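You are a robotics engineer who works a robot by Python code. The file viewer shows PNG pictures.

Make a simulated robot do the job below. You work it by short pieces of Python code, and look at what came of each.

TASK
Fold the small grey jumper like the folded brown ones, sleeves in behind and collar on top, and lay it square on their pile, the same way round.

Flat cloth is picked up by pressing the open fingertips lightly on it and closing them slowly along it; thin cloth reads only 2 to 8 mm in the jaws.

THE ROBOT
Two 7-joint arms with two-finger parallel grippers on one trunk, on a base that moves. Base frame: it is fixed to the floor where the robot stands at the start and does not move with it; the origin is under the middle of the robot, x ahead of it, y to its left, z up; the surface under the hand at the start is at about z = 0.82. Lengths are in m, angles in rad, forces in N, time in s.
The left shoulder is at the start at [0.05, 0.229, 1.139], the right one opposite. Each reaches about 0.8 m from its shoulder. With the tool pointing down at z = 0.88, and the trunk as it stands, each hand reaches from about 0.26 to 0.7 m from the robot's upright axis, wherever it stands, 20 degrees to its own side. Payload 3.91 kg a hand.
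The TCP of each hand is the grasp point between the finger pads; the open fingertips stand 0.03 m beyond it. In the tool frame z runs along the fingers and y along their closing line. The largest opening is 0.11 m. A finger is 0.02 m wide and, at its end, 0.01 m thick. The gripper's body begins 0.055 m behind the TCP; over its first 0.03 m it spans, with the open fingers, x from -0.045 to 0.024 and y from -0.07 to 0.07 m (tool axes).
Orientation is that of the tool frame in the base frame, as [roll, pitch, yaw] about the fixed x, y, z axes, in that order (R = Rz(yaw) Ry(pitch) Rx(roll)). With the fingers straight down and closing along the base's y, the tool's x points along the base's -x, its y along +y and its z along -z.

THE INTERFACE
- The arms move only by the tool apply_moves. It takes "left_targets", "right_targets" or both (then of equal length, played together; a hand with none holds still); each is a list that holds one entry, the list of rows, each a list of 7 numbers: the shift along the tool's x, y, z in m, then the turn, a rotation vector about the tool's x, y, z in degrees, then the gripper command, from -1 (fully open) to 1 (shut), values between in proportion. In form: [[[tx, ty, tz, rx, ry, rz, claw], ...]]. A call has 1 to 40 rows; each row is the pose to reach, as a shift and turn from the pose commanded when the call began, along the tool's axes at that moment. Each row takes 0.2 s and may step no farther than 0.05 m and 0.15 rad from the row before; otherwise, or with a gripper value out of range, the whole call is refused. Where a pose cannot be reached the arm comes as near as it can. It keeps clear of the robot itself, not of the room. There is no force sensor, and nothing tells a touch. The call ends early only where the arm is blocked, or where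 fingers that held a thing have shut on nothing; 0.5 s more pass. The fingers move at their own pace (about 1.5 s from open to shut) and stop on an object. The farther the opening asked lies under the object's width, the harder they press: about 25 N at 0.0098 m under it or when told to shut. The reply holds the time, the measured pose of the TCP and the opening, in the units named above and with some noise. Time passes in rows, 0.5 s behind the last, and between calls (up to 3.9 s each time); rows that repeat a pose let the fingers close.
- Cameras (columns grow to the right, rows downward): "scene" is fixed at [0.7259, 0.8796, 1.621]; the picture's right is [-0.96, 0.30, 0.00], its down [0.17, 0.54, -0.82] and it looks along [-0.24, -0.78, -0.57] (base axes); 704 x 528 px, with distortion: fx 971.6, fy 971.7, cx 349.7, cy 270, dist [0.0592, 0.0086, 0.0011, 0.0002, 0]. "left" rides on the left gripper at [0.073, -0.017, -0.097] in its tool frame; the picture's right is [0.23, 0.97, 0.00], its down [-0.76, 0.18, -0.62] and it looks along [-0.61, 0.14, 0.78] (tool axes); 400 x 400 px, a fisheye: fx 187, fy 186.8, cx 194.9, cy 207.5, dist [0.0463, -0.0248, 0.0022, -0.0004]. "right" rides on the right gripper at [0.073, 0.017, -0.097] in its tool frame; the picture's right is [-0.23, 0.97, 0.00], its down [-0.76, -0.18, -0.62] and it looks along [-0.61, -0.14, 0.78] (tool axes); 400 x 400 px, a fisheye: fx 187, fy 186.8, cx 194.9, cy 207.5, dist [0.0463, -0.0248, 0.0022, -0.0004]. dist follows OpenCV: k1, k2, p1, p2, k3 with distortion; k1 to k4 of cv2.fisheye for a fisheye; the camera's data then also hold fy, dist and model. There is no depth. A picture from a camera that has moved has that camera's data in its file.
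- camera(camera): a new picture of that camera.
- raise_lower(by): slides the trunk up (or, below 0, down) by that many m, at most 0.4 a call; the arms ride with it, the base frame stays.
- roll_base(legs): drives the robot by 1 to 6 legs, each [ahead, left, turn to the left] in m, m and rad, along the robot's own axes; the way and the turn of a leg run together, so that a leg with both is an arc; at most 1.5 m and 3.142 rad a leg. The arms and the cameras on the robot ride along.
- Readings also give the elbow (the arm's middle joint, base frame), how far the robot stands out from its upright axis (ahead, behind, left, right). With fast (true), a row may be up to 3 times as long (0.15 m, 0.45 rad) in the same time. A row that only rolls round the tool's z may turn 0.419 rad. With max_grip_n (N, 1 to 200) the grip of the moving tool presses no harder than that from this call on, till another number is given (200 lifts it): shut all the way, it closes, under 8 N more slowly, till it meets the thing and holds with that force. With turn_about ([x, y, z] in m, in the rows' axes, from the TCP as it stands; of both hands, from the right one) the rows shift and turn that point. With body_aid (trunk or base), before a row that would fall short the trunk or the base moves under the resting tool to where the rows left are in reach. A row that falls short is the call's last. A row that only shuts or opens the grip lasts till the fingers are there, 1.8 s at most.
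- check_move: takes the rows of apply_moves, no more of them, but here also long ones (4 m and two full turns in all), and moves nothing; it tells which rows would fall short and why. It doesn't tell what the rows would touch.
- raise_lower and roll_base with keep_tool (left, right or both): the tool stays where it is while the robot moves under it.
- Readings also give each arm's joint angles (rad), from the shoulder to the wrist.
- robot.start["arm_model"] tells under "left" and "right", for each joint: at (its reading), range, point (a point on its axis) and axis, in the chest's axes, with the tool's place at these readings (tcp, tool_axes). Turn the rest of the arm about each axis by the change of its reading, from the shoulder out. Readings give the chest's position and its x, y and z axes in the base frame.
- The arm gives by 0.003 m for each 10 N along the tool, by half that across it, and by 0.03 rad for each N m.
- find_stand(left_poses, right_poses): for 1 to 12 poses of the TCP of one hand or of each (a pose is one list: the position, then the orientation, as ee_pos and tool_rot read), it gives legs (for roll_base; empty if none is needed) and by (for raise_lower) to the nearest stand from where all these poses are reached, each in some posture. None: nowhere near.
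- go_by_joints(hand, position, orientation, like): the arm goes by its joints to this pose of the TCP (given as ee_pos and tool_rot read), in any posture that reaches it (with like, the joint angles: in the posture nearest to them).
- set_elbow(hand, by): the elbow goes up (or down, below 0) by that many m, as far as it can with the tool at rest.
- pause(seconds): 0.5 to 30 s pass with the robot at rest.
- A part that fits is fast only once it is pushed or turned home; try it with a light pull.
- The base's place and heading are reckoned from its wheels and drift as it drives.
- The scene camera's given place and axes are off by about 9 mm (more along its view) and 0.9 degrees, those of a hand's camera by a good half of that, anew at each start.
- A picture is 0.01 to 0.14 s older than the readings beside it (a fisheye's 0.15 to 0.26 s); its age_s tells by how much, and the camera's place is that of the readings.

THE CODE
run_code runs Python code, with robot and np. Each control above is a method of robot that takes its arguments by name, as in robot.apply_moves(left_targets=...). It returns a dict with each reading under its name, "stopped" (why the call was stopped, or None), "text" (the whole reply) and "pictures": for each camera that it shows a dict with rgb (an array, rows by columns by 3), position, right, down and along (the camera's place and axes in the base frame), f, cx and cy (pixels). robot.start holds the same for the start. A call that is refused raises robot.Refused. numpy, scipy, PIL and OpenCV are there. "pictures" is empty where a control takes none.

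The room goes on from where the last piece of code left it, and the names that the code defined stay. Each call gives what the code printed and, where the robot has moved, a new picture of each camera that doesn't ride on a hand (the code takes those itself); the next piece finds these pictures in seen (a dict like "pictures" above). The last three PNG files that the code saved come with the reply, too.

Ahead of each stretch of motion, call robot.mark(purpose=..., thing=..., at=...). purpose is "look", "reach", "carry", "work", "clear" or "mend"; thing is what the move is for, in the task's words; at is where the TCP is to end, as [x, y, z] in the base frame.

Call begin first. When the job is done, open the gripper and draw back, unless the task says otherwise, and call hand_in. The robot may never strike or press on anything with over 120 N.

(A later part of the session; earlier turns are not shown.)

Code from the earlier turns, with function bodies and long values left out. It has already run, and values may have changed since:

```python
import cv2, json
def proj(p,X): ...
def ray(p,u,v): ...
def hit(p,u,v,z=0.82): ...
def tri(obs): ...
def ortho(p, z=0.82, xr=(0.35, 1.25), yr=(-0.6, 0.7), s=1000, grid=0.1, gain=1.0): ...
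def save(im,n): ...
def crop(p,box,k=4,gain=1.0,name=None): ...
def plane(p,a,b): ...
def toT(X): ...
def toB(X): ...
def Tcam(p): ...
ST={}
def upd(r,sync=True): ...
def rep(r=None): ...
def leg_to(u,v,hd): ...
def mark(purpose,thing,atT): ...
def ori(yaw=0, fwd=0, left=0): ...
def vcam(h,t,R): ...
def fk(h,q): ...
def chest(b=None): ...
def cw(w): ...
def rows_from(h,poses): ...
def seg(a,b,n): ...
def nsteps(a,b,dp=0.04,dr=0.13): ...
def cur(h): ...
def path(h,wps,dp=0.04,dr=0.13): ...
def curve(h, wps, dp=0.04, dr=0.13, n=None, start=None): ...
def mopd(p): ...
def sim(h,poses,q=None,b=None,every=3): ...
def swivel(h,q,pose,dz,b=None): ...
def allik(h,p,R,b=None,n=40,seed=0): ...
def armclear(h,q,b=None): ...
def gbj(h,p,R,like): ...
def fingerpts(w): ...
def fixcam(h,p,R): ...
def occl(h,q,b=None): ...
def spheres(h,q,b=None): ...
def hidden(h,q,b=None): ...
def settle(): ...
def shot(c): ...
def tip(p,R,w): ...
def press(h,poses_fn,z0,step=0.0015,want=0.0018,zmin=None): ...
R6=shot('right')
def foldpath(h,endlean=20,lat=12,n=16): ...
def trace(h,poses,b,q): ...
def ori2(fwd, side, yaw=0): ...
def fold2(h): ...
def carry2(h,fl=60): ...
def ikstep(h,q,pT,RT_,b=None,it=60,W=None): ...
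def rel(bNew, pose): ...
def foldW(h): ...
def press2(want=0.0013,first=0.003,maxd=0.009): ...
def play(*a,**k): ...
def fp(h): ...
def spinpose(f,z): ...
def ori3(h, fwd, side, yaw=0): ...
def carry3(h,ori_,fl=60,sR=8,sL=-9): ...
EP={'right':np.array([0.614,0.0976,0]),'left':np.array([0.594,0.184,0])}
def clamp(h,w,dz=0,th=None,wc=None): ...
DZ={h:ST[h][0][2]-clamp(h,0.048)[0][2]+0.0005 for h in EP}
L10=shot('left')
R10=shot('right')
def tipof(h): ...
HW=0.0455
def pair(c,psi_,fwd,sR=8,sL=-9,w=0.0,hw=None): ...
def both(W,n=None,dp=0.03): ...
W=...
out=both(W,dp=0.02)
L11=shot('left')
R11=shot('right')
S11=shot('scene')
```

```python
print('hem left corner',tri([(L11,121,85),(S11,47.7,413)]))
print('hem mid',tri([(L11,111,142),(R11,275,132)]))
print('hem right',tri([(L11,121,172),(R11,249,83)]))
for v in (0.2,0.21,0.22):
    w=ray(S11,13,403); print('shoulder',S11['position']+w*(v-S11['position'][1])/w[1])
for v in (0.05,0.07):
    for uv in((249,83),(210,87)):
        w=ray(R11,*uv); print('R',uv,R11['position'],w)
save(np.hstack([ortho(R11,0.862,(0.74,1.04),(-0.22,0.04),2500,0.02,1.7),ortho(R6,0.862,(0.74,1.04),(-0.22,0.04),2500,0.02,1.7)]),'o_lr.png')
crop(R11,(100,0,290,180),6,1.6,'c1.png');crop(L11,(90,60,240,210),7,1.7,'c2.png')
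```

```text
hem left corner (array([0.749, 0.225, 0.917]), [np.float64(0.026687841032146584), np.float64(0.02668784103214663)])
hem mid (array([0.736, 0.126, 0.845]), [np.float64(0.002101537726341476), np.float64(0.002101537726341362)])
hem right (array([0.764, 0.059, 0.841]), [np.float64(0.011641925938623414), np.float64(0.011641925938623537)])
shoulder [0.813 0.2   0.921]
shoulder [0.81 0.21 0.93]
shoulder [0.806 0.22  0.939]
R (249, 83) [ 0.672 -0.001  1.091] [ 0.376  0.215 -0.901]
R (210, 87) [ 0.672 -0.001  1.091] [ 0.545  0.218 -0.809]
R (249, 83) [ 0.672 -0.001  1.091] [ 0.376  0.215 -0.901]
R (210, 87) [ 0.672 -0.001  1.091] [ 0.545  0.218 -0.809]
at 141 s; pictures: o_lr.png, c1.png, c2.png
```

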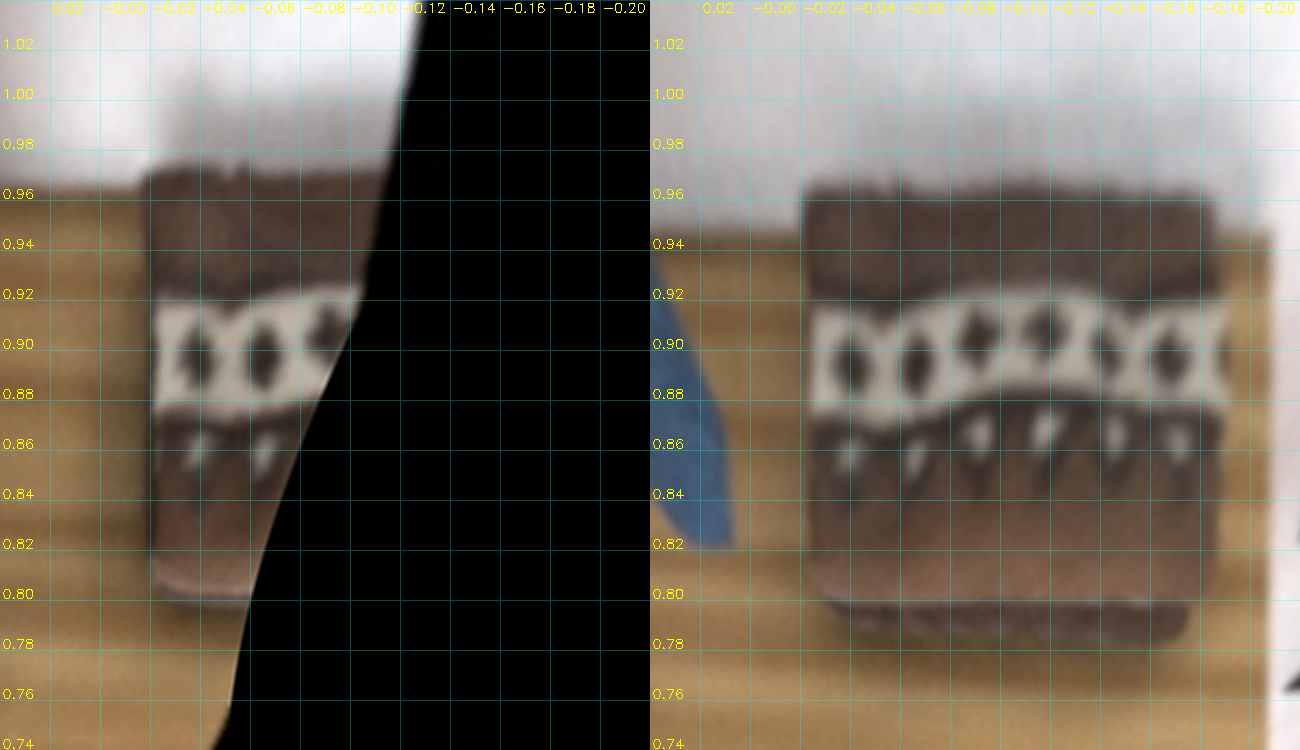

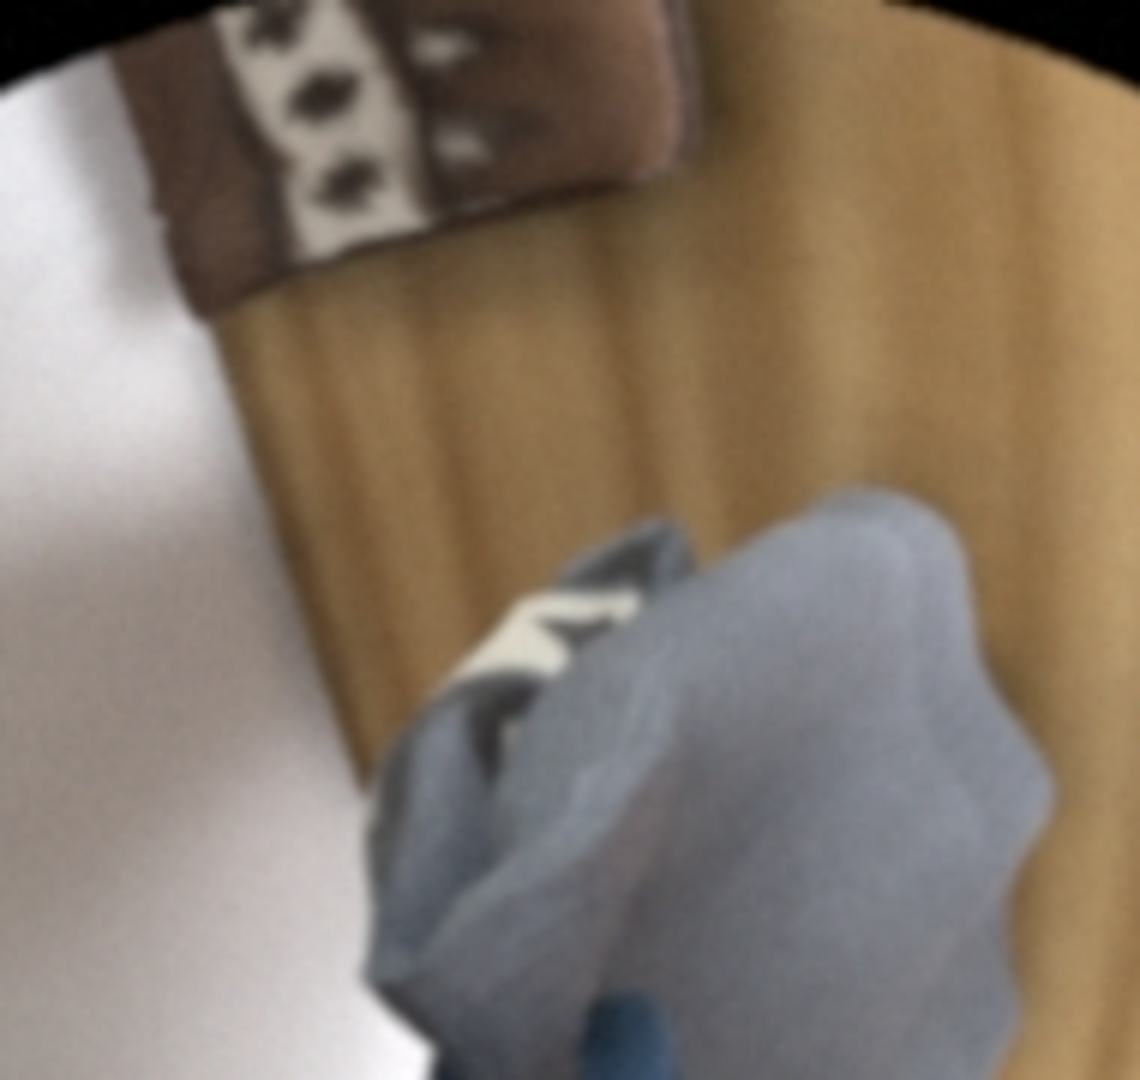

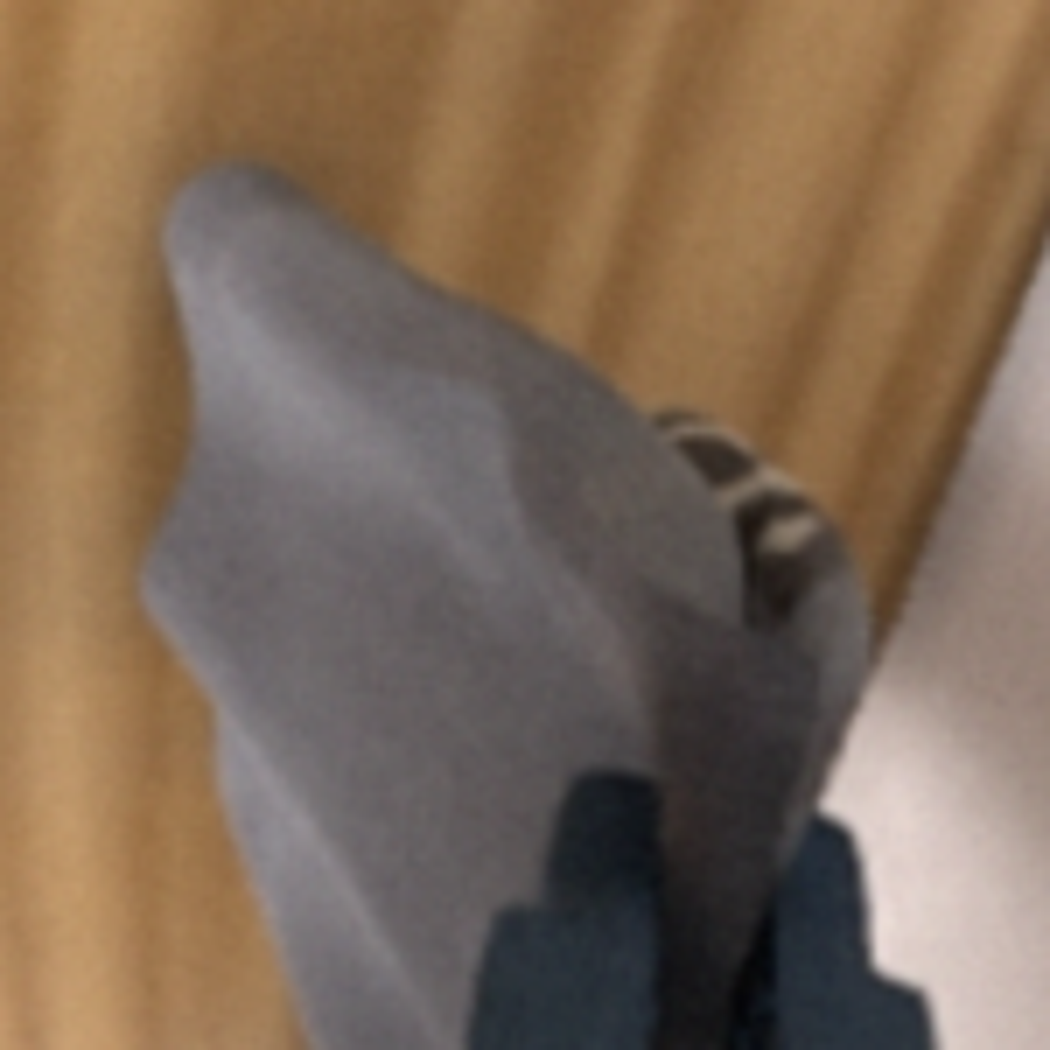

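```python
HW=0.047; VC=-0.104
Wc=[pair([0.785,0.085,1.05],1,43,6,-12),pair([0.85,-0.02,1.06],0,52,3,-17),pair([0.925,-0.092,1.058],0,60,0,-20),pair([0.966,VC,1.05],0,62,-1,-21)]
Wl=[pair([0.972,VC,1.025],0,62,-1,-21),pair([0.93,VC,1.012],0,56,0,-20),pair([0.885,VC,0.955],0,46,1,-18),pair([0.85,VC,0.886],0,38,2,-16)]
out=both(Wc,dp=0.025)
for h in out:
    q=sim(h,out[h],every=4); print(armclear(h,q)); q=sim(h,[w[h] for w in Wl],q=q,every=1); print(armclear(h,q))
play(**{h:out[h]+[w[h] for w in Wl] for h in out},check=True)
```

```text
0 [0.738 0.17  1.05 ] e 0.0 0.0 elb [0.638 0.499 1.182] mop 0.912 wr [0.618 0.2   1.194] [ 1.73  0.63 -1.58  1.98  1.02 -1.52  0.1 ]
4 [0.787 0.094 1.075] e 0.0 0.0 elb [0.644 0.44  1.187] mop 0.858 wr [0.652 0.14  1.201] [ 1.74  0.43 -1.59  1.69  0.91 -1.38  0.01]
8 [0.841 0.015 1.076] e 0.0 0.0 elb [0.639 0.369 1.176] mop 0.788 wr [0.694 0.073 1.183] [ 1.69  0.21 -1.62  1.31  0.78 -1.17 -0.09]
12 [ 0.916 -0.041  1.068] e 0.0 0.0 elb [0.611 0.286 1.154] mop 0.701 wr [0.76  0.025 1.154] [ 1.62 -0.08 -1.63  0.69  0.74 -0.83 -0.29]
13 [ 0.938 -0.046  1.062] e 0.0 0.0 elb [0.592 0.255 1.145] mop 0.665 wr [0.782 0.022 1.145] [ 1.59 -0.19 -1.61  0.41  0.8  -0.69 -0.44]
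(np.float64(0.493), np.float64(0.129), np.float64(1.075), array([ 0.938, -0.046,  1.062]))
0 [ 0.944 -0.046  1.037] e 0.0 0.0 elb [0.58  0.239 1.13 ] mop 0.646 wr [0.788 0.022 1.12 ] [ 1.54 -0.26 -1.61  0.27  0.82 -0.61 -0.49]
1 [ 0.904 -0.047  1.027] e 0.0 0.0 elb [0.608 0.28  1.138] mop 0.693 wr [0.756 0.018 1.127] [ 1.57 -0.1  -1.63  0.67  0.78 -0.84 -0.29]
2 [ 0.861 -0.048  0.974] e 0.0 0.0 elb [0.61  0.285 1.12 ] mop 0.699 wr [0.731 0.011 1.099] [ 1.51 -0.08 -1.61  0.79  0.84 -0.96 -0.23]
3 [ 0.829 -0.049  0.908] e 0.0 0.0 elb [0.603 0.279 1.092] mop 0.69 wr [0.717 0.004 1.052] [ 1.42 -0.11 -1.62  0.78  0.89 -1.   -0.2 ]
(np.float64(0.437), np.float64(0.188), np.float64(1.002), array([ 0.829, -0.049,  0.908]))
0 [0.746 0.069 1.052] e 0.0 0.0 elb [ 0.431 -0.179  1.139] mop 0.202 wr [0.627 0.042 1.197] [ 1.56  0.34 -1.37  1.6  -2.03  1.22  2.44]
4 [ 0.792 -0.008  1.077] e 0.0 0.0 elb [ 0.417 -0.198  1.142] mop 0.181 wr [ 0.655 -0.025  1.207] [ 1.57  0.41 -1.35  1.46 -2.06  1.1   2.28]
8 [ 0.845 -0.088  1.079] e 0.0 0.0 elb [ 0.415 -0.199  1.134] mop 0.179 wr [ 0.691 -0.096  1.191] [ 1.54  0.42 -1.33  1.21 -2.07  0.9   2.08]
12 [ 0.92  -0.145  1.071] e 0.0 0.0 elb [ 0.455 -0.14   1.131] mop 0.246 wr [ 0.754 -0.144  1.163] [ 1.52  0.19 -1.28  0.62 -1.92  0.64  1.67]
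13 [ 0.943 -0.15   1.065] e 0.003 0.2 elb [ 0.48  -0.073  1.147] mop 0.319 wr [ 0.772 -0.146  1.154] [ 1.57 -0.05 -1.14  0.13 -1.72  0.56  1.25]
(np.float64(0.237), np.float64(0.121), np.float64(1.075), array([ 0.94 , -0.15 ,  1.065]))
0 [ 0.949 -0.15   1.04 ] e 0.014 0.8 elb [ 0.484 -0.056  1.137] mop 0.336 wr [ 0.773 -0.138  1.124] [ 1.54 -0.1  -1.2   0.03 -1.56  0.51  1.12]
1 [ 0.908 -0.151  1.03 ] e 0.017 1.2 elb [ 0.482 -0.065  1.144] mop 0.326 wr [ 0.769 -0.157  1.139] [ 1.56 -0.07 -1.21  0.03 -1.58  0.66  1.15]
2 [ 0.866 -0.152  0.977] e 0.031 2.7 elb [ 0.481 -0.07   1.131] mop 0.321 wr [ 0.765 -0.167  1.113] [ 1.52 -0.05 -1.23  0.03 -1.62  0.82  1.17]
3 [ 0.835 -0.152  0.911] e 0.035 3.3 elb [ 0.478 -0.074  1.105] mop 0.316 wr [ 0.759 -0.173  1.061] [ 1.44 -0.04 -1.23  0.03 -1.64  0.89  1.16]
(np.float64(0.234), np.float64(0.202), np.float64(1.011), array([ 0.868, -0.162,  0.906]))
right hand would fall short: row 14, 15 (row 14: the arm is stretched; short by 0.005 m and 0.0 rad; another posture of the arm reaches the last pose; with body_aid the robot looks for a place from which the rows are in reach)
at 146 s; pictures: scene
```

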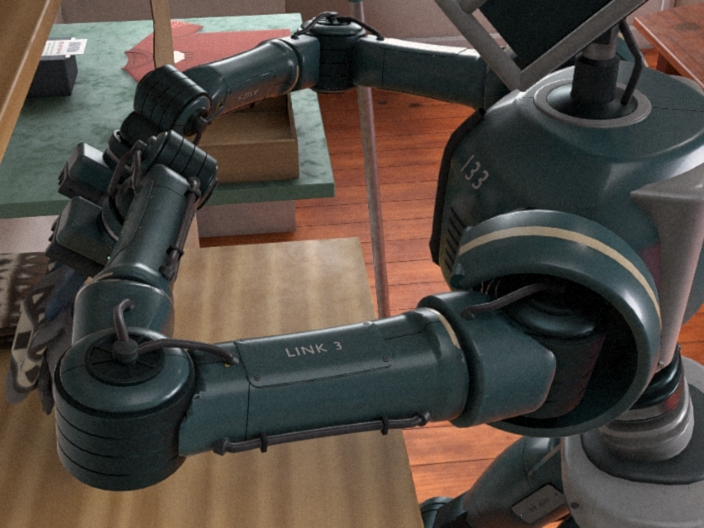

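```python
for z in(0.76,0.8,0.84): print('hip edge',hit(S11,561,465,z),'chest',hit(S11,430,245,1.05+z-0.8))
for b in [(0.24,0.228,-20),(0.245,0.225,-19)]:
    print(b)
    Wc2=[pair([0.86,-0.02,1.06],0,52,3,-17),pair([0.93,-0.092,1.058],0,58,0,-20),pair([0.97,VC,1.05],0,60,-1,-21),pair([0.978,VC,1.022],0,60,-1,-21)]+Wl[1:]
    for h in('right','left'):
        ps=[Wc2[0][h]]+curve(h,[w[h] for w in Wc2[1:]],start=Wc2[0][h],dp=0.02)
        E,m,mg,Q=trace(h,ps,b,ST['r'][h+'_joint angles']); print(h,E,m,mg)
S12=shot('scene'); crop(S12,(0,180,300,528),3,1.8,'c2.png')
```

```text
hip edge [0.205 0.208 0.76 ] chest [0.353 0.09  1.01 ]
hip edge [0.222 0.244 0.8  ] chest [0.367 0.149 1.05 ]
hip edge [0.238 0.281 0.84 ] chest [0.38  0.209 1.09 ]
(0.24, 0.228, -20)
right 0.0 0.078 [1.43 0.54 1.15 0.5  0.76 1.02 0.79]
left 0.0 0.437 [1.25 0.31 0.92 0.6  2.02 0.72 2.7 ]
(0.245, 0.225, -19)
right 0.0 0.069 [1.43 0.63 1.15 0.63 0.74 1.   0.76]
left 0.0 0.437 [1.25 0.3  0.92 0.63 2.03 0.72 2.72]
at 148 s; pictures: c2.png
```

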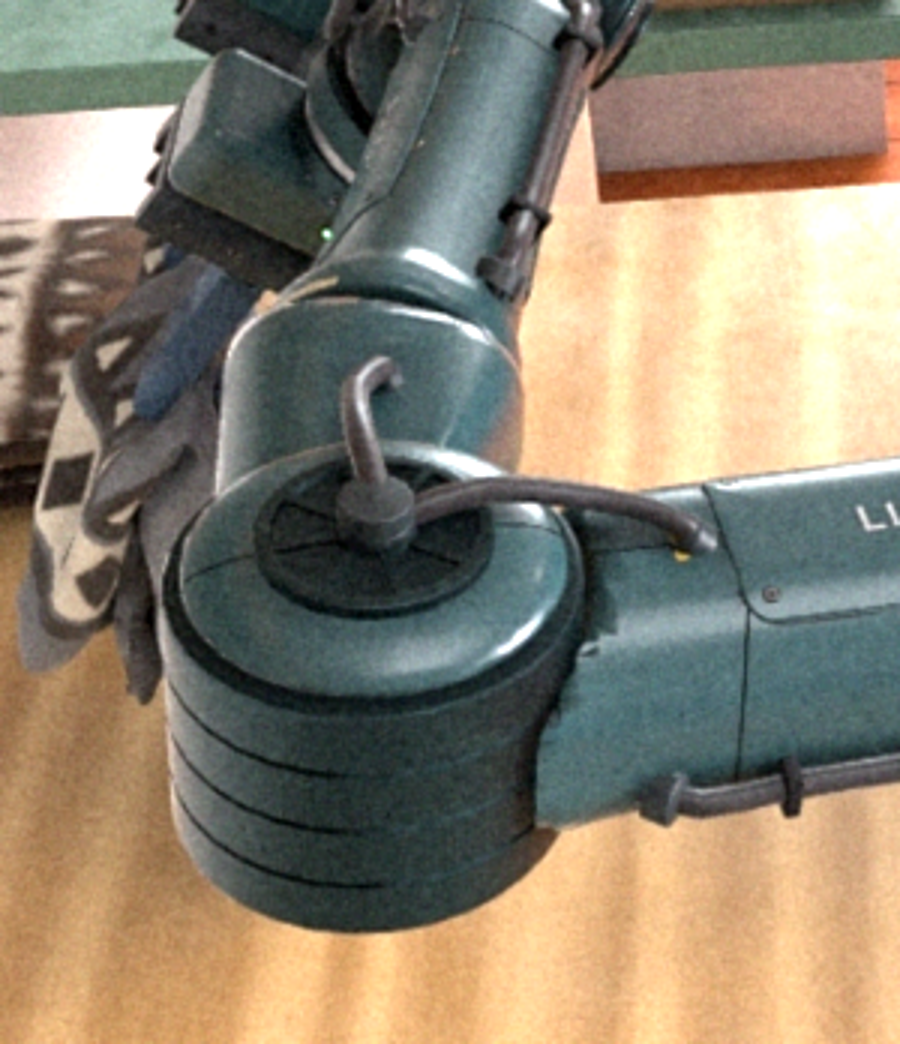

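```python
mark('carry','folded grey jumper',[0.83,-0.104,0.91])
r=robot.roll_base(legs=[[0.032,0,0]]); upd(r); rep(); print(tipof('right'),tipof('left'))
Wc=[pair([0.805,0.08,1.05],1,43,6,-12),pair([0.86,-0.02,1.06],0,51,3,-17),pair([0.925,-0.092,1.058],0,57,0,-20),pair([0.962,VC,1.05],0,59,-1,-21)]
out=both(Wc,dp=0.022)
for h in out:
    q=sim(h,out[h],every=0); print(armclear(h,q))
r=play(**out,check=True)
if 'every row is in reach' in r['text']:
    play(**out); settle(); rep()
    L12=shot('left');R12=shot('right');S12=shot('scene')
    save(np.hstack([np.array(crop(L12,(0,0,400,400),2,1.6)),np.array(crop(R12,(0,0,400,400),2,1.5))]),'c1.png')
```

```text
t 150.3 stopped stopped in leg 1: the robot was blocked; the commanded pose is now the measured one
left pos [0.755 0.174 1.033] err mm [0. 0. 0.] rot err [0. 0. 0.] z-axis [ 0.61 -0.13 -0.78] w 0.0093 elbow [0.664 0.499 1.175] q [1.712, 0.658, -1.59, 2.025, 1.028, -1.538, 0.138]
right pos [0.764 0.076 1.035] err mm [0. 0. 0.] rot err [0. 0. 0.] z-axis [ 0.6   0.17 -0.78] w 0.0076 elbow [ 0.461 -0.185  1.131] q [1.531, 0.321, -1.384, 1.627, -2.032, 1.22, 2.471]
base [0.237 0.228] -20.0 chest z 1.1395 out [0.57, 0.3, 0.46, 0.37]
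[0.782 0.081 1.011] [0.773 0.17  1.01 ]
(np.float64(0.493), np.float64(0.115), np.float64(1.074), array([ 0.935, -0.046,  1.063]))
(np.float64(0.156), np.float64(0.111), np.float64(1.06), array([ 0.939, -0.15 ,  1.066]))
every row is in reach
t 154.1 stopped None
left pos [ 0.934 -0.047  1.064] err mm [-0.5 -0.8  0.4] rot err [-0.   0.1 -0.2] z-axis [ 0.8  -0.36 -0.48] w 0.0092 elbow [0.643 0.288 1.152] q [1.614, -0.035, -1.602, 0.768, 0.752, -0.862, -0.291]
right pos [ 0.939 -0.15   1.067] err mm [-0.3  0.7  0.3] rot err [0.1 0.4 0.1] z-axis [ 0.85 -0.01 -0.52] w 0.0076 elbow [ 0.479 -0.156  1.131] q [1.525, 0.211, -1.293, 0.681, -1.958, 0.689, 1.738]
base [0.237 0.228] -20.0 chest z 1.1393 out [0.82, 0.3, 0.3, 0.34]
t 154.7 stopped None
left pos [ 0.935 -0.047  1.063] err mm [-0.1 -0.8 -0.1] rot err [-0.   0.1 -0.3] z-axis [ 0.8  -0.36 -0.48] w 0.0092 elbow [0.643 0.288 1.152] q [1.613, -0.035, -1.602, 0.766, 0.75, -0.862, -0.291]
right pos [ 0.939 -0.15   1.067] err mm [0.1 0.7 0.1] rot err [0.1 0.4 0. ] z-axis [ 0.85 -0.02 -0.52] w 0.0076 elbow [ 0.479 -0.156  1.131] q [1.525, 0.211, -1.295, 0.681, -1.96, 0.688, 1.74]
base [0.237 0.228] -20.0 chest z 1.1393 out [0.82, 0.3, 0.3, 0.34]
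at 155 s; pictures: scene, c1.png
```

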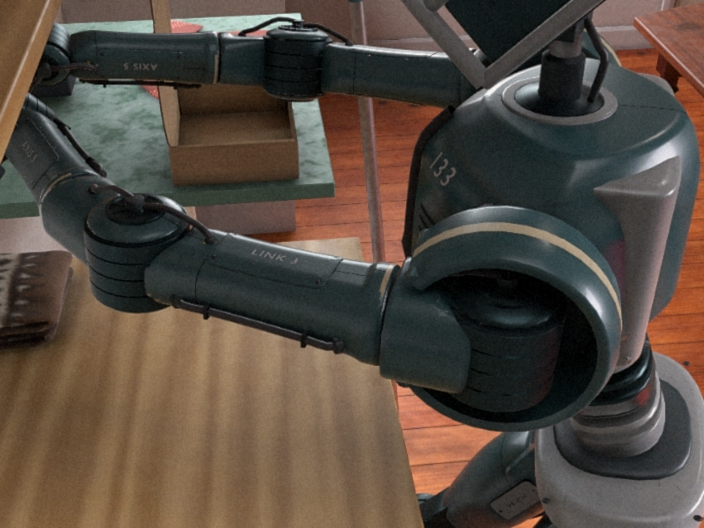

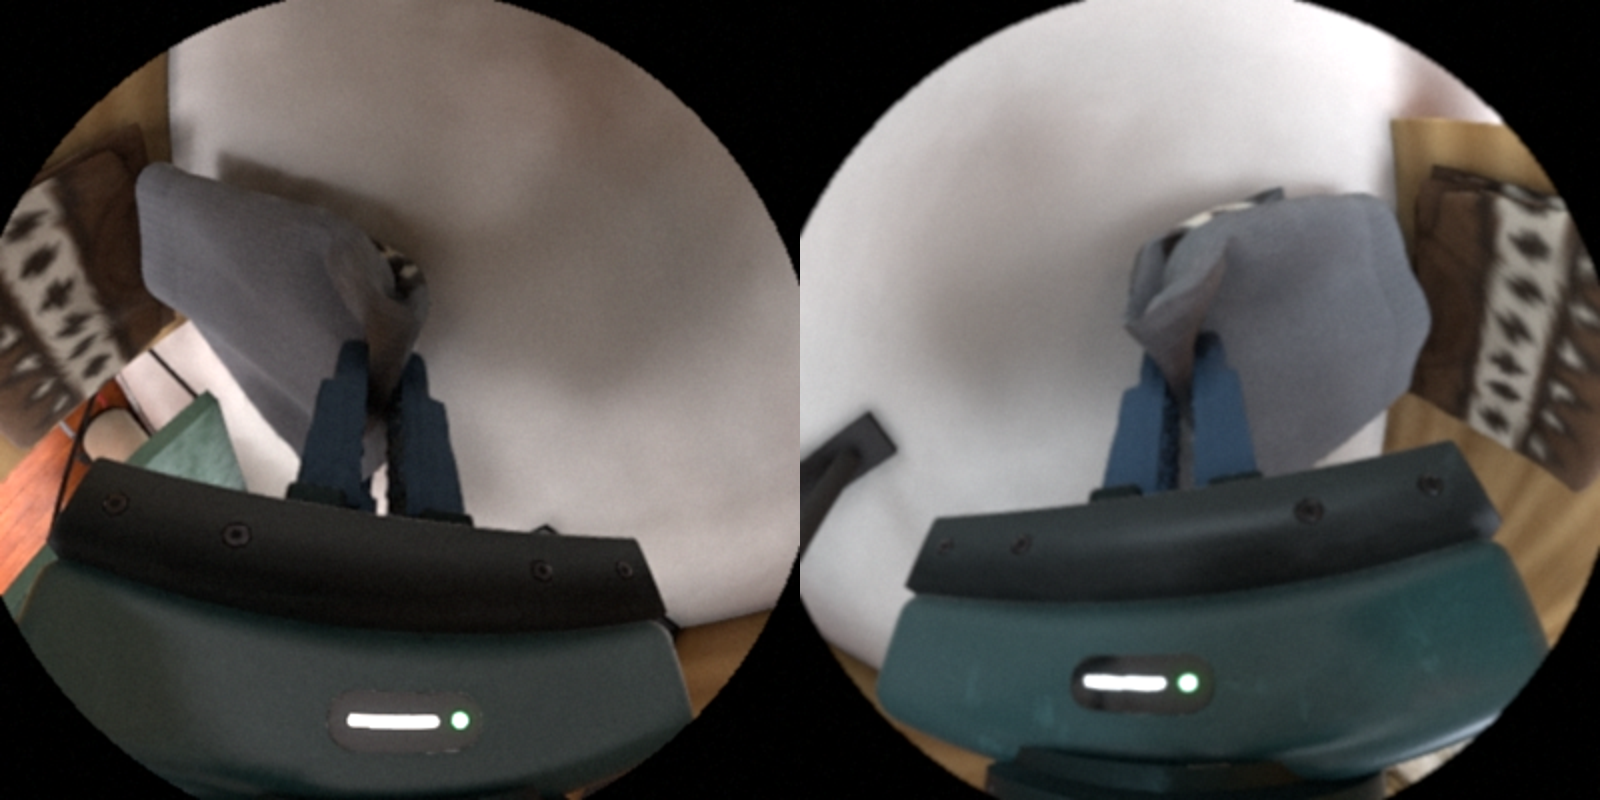

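```python
L13=shot('left'); R13=shot('right'); S13=shot('scene')
rep()
import inspect
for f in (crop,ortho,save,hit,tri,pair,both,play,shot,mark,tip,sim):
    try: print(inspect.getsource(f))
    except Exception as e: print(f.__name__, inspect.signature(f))
print(Wl)
crop(L13,(0,0,400,400),2.5,1.0,'L13.png'); crop(R13,(0,0,400,400),2.5,1.0,'R13.png'); crop(S13,(0,0,704,528),1.5,1.0,'S13.png')
```

```text
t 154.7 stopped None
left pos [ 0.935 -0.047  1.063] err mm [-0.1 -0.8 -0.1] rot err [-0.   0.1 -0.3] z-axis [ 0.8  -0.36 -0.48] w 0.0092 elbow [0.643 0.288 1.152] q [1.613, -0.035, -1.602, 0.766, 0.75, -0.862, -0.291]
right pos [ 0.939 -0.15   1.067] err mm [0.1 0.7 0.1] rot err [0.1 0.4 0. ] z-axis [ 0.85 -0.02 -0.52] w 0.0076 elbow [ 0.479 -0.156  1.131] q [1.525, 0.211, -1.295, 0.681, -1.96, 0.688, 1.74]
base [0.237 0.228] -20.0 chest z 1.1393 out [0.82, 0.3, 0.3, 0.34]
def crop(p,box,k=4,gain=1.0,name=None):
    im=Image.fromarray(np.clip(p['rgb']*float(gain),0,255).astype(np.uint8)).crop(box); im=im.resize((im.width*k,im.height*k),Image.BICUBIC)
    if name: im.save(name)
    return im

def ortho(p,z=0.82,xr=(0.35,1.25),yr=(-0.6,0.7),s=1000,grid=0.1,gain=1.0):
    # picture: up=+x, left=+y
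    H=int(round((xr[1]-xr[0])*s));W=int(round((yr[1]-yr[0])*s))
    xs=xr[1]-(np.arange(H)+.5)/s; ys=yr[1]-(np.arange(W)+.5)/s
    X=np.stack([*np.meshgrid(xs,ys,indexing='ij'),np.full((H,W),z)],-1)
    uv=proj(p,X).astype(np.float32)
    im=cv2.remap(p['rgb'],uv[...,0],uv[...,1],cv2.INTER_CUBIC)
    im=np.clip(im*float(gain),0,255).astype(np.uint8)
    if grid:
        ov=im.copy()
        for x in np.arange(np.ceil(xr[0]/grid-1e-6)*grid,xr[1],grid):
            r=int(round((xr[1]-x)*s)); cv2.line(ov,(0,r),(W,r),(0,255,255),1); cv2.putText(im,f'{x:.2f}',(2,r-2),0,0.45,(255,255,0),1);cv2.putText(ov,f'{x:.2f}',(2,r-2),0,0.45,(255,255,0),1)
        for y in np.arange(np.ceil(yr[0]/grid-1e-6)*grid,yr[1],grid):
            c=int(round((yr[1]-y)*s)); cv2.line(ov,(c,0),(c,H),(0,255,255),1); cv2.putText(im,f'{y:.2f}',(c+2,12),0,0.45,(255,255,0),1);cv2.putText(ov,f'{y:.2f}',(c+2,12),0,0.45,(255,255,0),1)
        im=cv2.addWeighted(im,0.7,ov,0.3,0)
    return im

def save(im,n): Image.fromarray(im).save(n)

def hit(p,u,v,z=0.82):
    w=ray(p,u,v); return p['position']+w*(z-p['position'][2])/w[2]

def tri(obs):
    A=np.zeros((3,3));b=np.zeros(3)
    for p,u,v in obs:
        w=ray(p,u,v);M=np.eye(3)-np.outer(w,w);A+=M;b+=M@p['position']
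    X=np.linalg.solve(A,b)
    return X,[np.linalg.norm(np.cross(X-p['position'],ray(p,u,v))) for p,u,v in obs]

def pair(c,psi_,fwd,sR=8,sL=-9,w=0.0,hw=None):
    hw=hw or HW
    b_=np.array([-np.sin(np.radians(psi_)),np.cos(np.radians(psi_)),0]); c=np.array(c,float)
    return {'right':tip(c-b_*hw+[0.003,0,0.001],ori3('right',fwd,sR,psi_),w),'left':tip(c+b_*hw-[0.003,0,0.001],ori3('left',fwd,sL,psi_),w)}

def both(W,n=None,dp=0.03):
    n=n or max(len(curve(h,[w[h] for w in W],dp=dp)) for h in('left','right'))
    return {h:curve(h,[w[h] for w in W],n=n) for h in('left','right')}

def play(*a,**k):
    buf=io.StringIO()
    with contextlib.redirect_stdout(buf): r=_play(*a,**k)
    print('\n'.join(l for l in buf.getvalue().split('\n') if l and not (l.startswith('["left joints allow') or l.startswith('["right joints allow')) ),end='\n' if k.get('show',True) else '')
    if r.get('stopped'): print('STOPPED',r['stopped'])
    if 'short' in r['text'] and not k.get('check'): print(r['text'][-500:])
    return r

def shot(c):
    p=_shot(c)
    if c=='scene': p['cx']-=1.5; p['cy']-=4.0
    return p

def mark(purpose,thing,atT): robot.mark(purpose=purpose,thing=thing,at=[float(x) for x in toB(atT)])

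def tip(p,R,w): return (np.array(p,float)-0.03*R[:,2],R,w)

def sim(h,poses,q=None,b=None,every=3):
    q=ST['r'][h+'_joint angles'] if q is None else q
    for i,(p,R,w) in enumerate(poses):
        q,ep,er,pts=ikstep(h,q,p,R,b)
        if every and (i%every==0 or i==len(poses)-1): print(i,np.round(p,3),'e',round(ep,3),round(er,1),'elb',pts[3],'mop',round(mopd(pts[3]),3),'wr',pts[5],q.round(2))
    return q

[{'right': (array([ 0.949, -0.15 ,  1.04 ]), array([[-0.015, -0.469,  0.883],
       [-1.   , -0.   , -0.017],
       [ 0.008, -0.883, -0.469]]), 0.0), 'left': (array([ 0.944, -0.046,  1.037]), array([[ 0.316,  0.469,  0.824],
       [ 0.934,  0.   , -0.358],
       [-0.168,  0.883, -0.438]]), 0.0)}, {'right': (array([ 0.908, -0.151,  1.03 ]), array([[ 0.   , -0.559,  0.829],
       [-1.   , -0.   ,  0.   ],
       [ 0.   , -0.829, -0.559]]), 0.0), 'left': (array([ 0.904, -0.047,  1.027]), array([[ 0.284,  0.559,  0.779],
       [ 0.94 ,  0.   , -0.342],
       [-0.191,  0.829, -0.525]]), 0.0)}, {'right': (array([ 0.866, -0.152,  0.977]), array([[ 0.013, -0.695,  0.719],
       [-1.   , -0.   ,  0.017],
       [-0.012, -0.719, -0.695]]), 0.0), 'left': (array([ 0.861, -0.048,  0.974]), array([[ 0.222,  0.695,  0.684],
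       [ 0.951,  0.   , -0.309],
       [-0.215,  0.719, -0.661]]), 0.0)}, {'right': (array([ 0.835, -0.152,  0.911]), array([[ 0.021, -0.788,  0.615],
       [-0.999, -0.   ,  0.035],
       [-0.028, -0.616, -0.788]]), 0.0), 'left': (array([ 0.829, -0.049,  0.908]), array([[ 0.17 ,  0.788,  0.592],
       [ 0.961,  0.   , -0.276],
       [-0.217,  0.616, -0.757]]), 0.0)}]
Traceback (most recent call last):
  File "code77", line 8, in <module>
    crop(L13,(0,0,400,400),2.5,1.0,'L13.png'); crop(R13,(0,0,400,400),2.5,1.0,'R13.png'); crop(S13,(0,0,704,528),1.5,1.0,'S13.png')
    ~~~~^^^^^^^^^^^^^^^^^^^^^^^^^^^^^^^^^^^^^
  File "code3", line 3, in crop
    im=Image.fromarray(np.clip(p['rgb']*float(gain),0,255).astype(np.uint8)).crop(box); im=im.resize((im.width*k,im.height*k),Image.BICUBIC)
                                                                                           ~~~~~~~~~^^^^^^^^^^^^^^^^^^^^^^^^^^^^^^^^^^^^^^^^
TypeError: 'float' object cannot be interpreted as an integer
at 157 s; pictures: none, as the robot has not moved
```

```python
crop(L13,(0,0,400,400),3,1.0,'L13.png'); crop(R13,(0,0,400,400),3,1.0,'R13.png'); crop(S13,(0,0,704,528),2,1.0,'S13.png')
print(L13['position'],R13['position'])
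```

```text
[0.878 0.052 1.084] [ 0.847 -0.219  1.101]
at 157 s; pictures: L13.png, R13.png, S13.png
```

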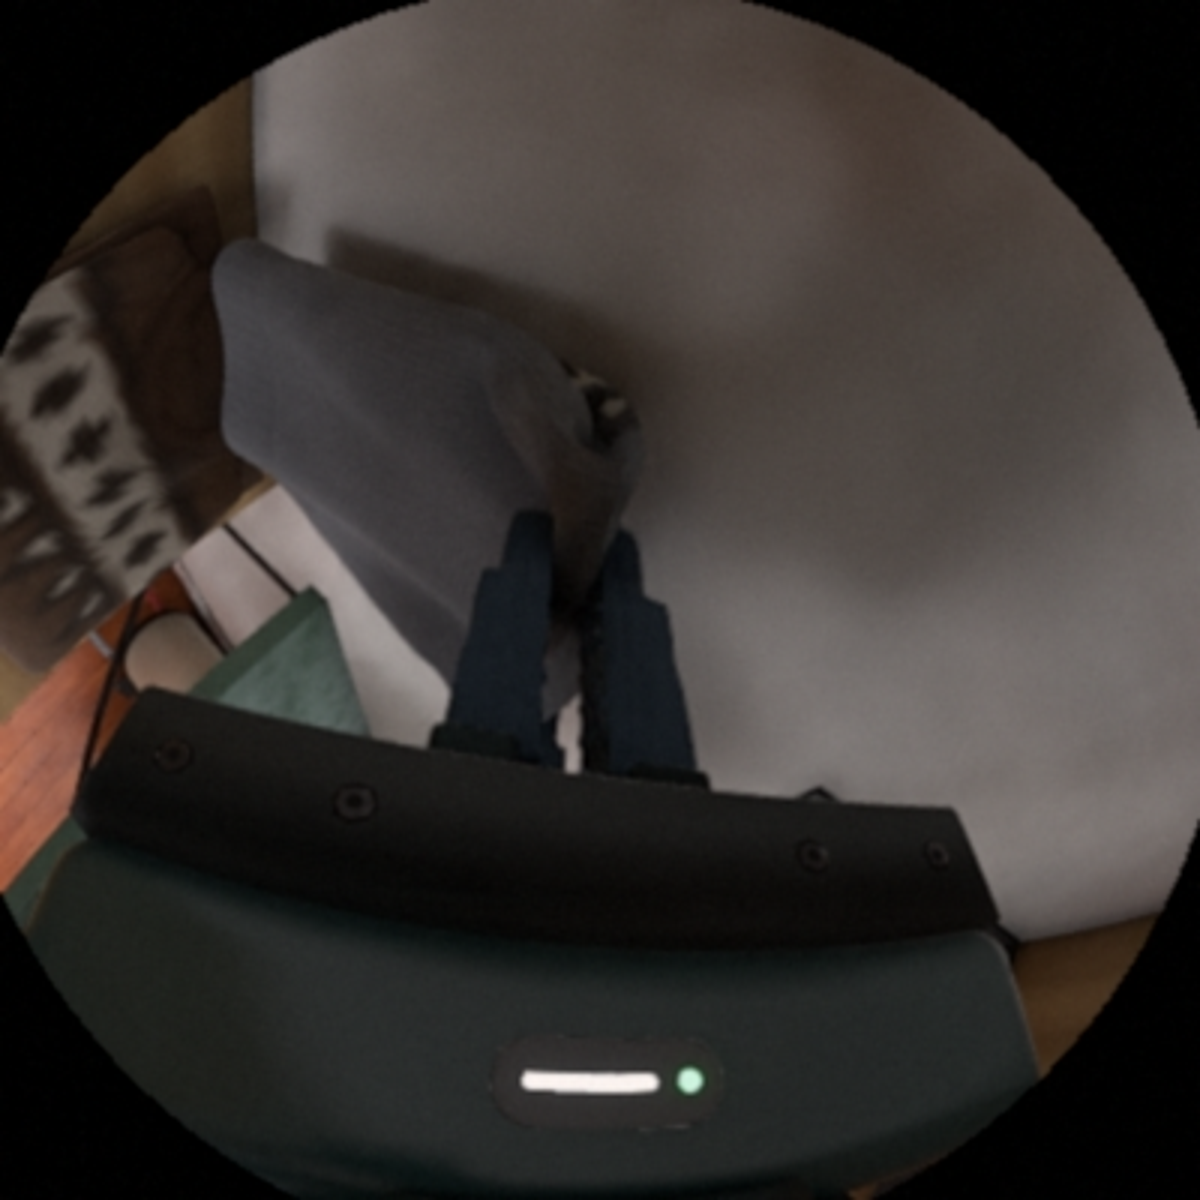

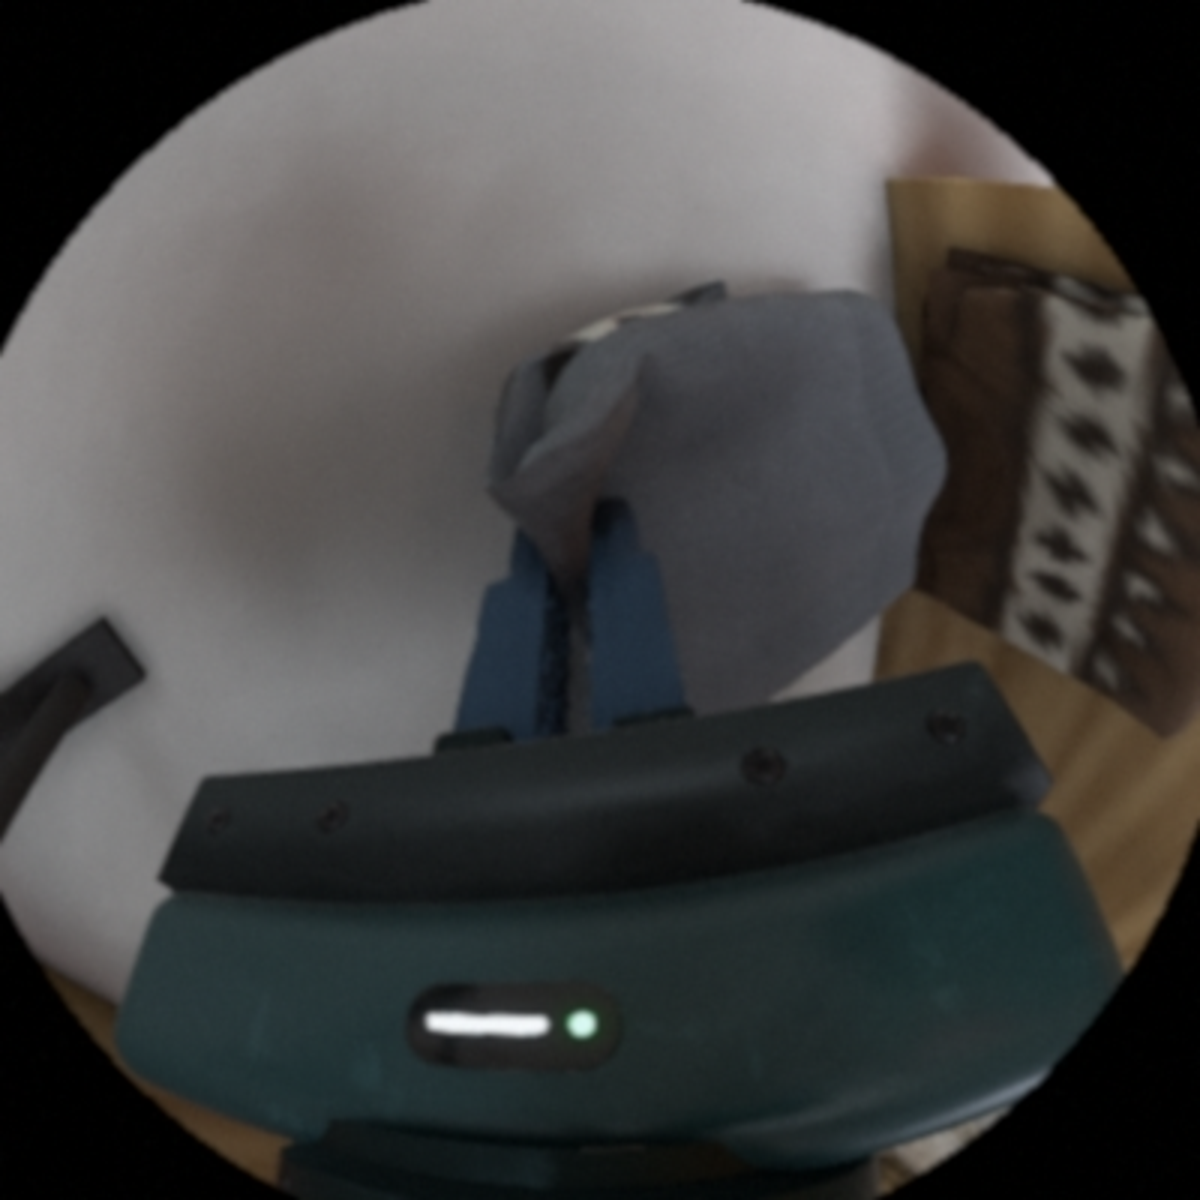

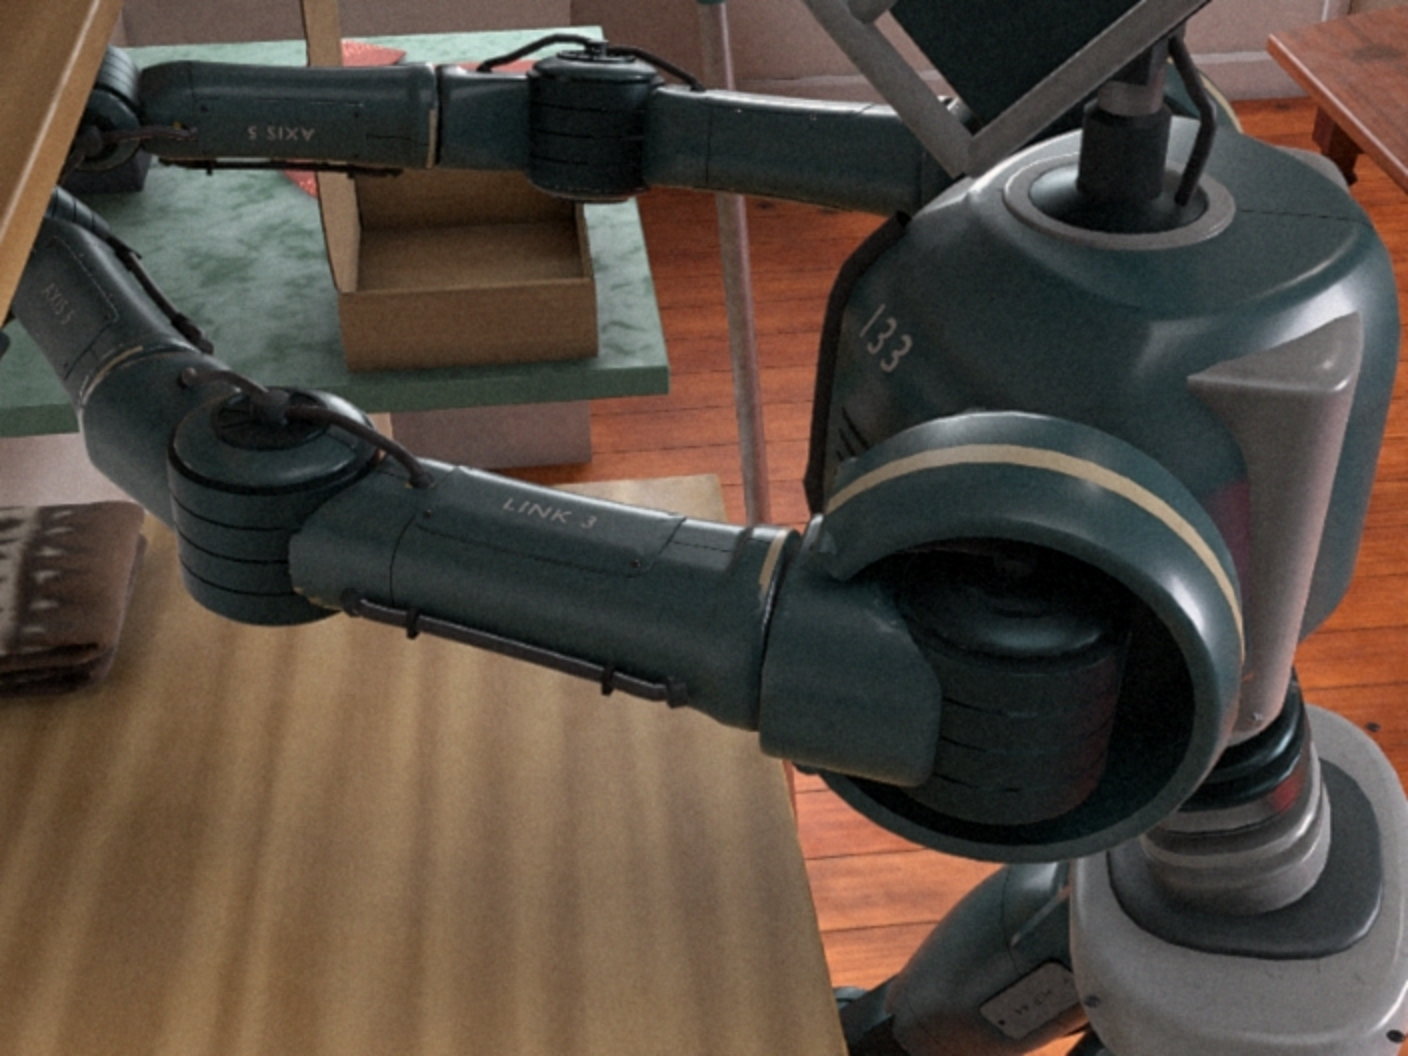

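```python
for nm,l,r in [('hemL',(222,250),(915,592)),('hemR',(226,440),(872,294))]:
    print(nm,tri([(L13,l[0]/3,l[1]/3),(R13,r[0]/3,r[1]/3)]))
a=ortho(L13,0.865,(0.74,1.04),(-0.26,0.06),2000,0.05,1.8); b=ortho(R13,0.865,(0.74,1.04),(-0.26,0.06),2000,0.05,1.8)
c=ortho(S13,0.865,(0.74,1.04),(-0.26,0.06),2000,0.05,1.5)
save(np.hstack([a,b,c]),'o.png')
# virtual pinhole views, upright
def virt(p,look,f=500,W=700,H=700,gain=1.6):
    z=np.array(look,float)-p['position']; z/=np.linalg.norm(z)
    x=np.cross(z,[0,0,1.]); x/=np.linalg.norm(x); y=np.cross(z,x)
    uu,vv=np.meshgrid(np.arange(W)-W/2,np.arange(H)-H/2)
    X=p['position']+z+uu[...,None]/f*x+vv[...,None]/f*y
    uv=proj(p,X).astype(np.float32)
    im=cv2.remap(p['rgb'],uv[...,0],uv[...,1],cv2.INTER_CUBIC)
    return np.clip(im*float(gain),0,255).astype(np.uint8)
save(np.hstack([virt(L13,(0.96,-0.1,0.95),400),virt(R13,(0.96,-0.1,0.95),400)]),'v.png')
```

```text
hemL (array([ 0.963, -0.037,  0.875]), [np.float64(0.0012574617270519858), np.float64(0.0012574617270518903)])
hemR (array([ 0.984, -0.173,  0.841]), [np.float64(0.026525030806961905), np.float64(0.026525030806961825)])
at 157 s; pictures: o.png, v.png
```

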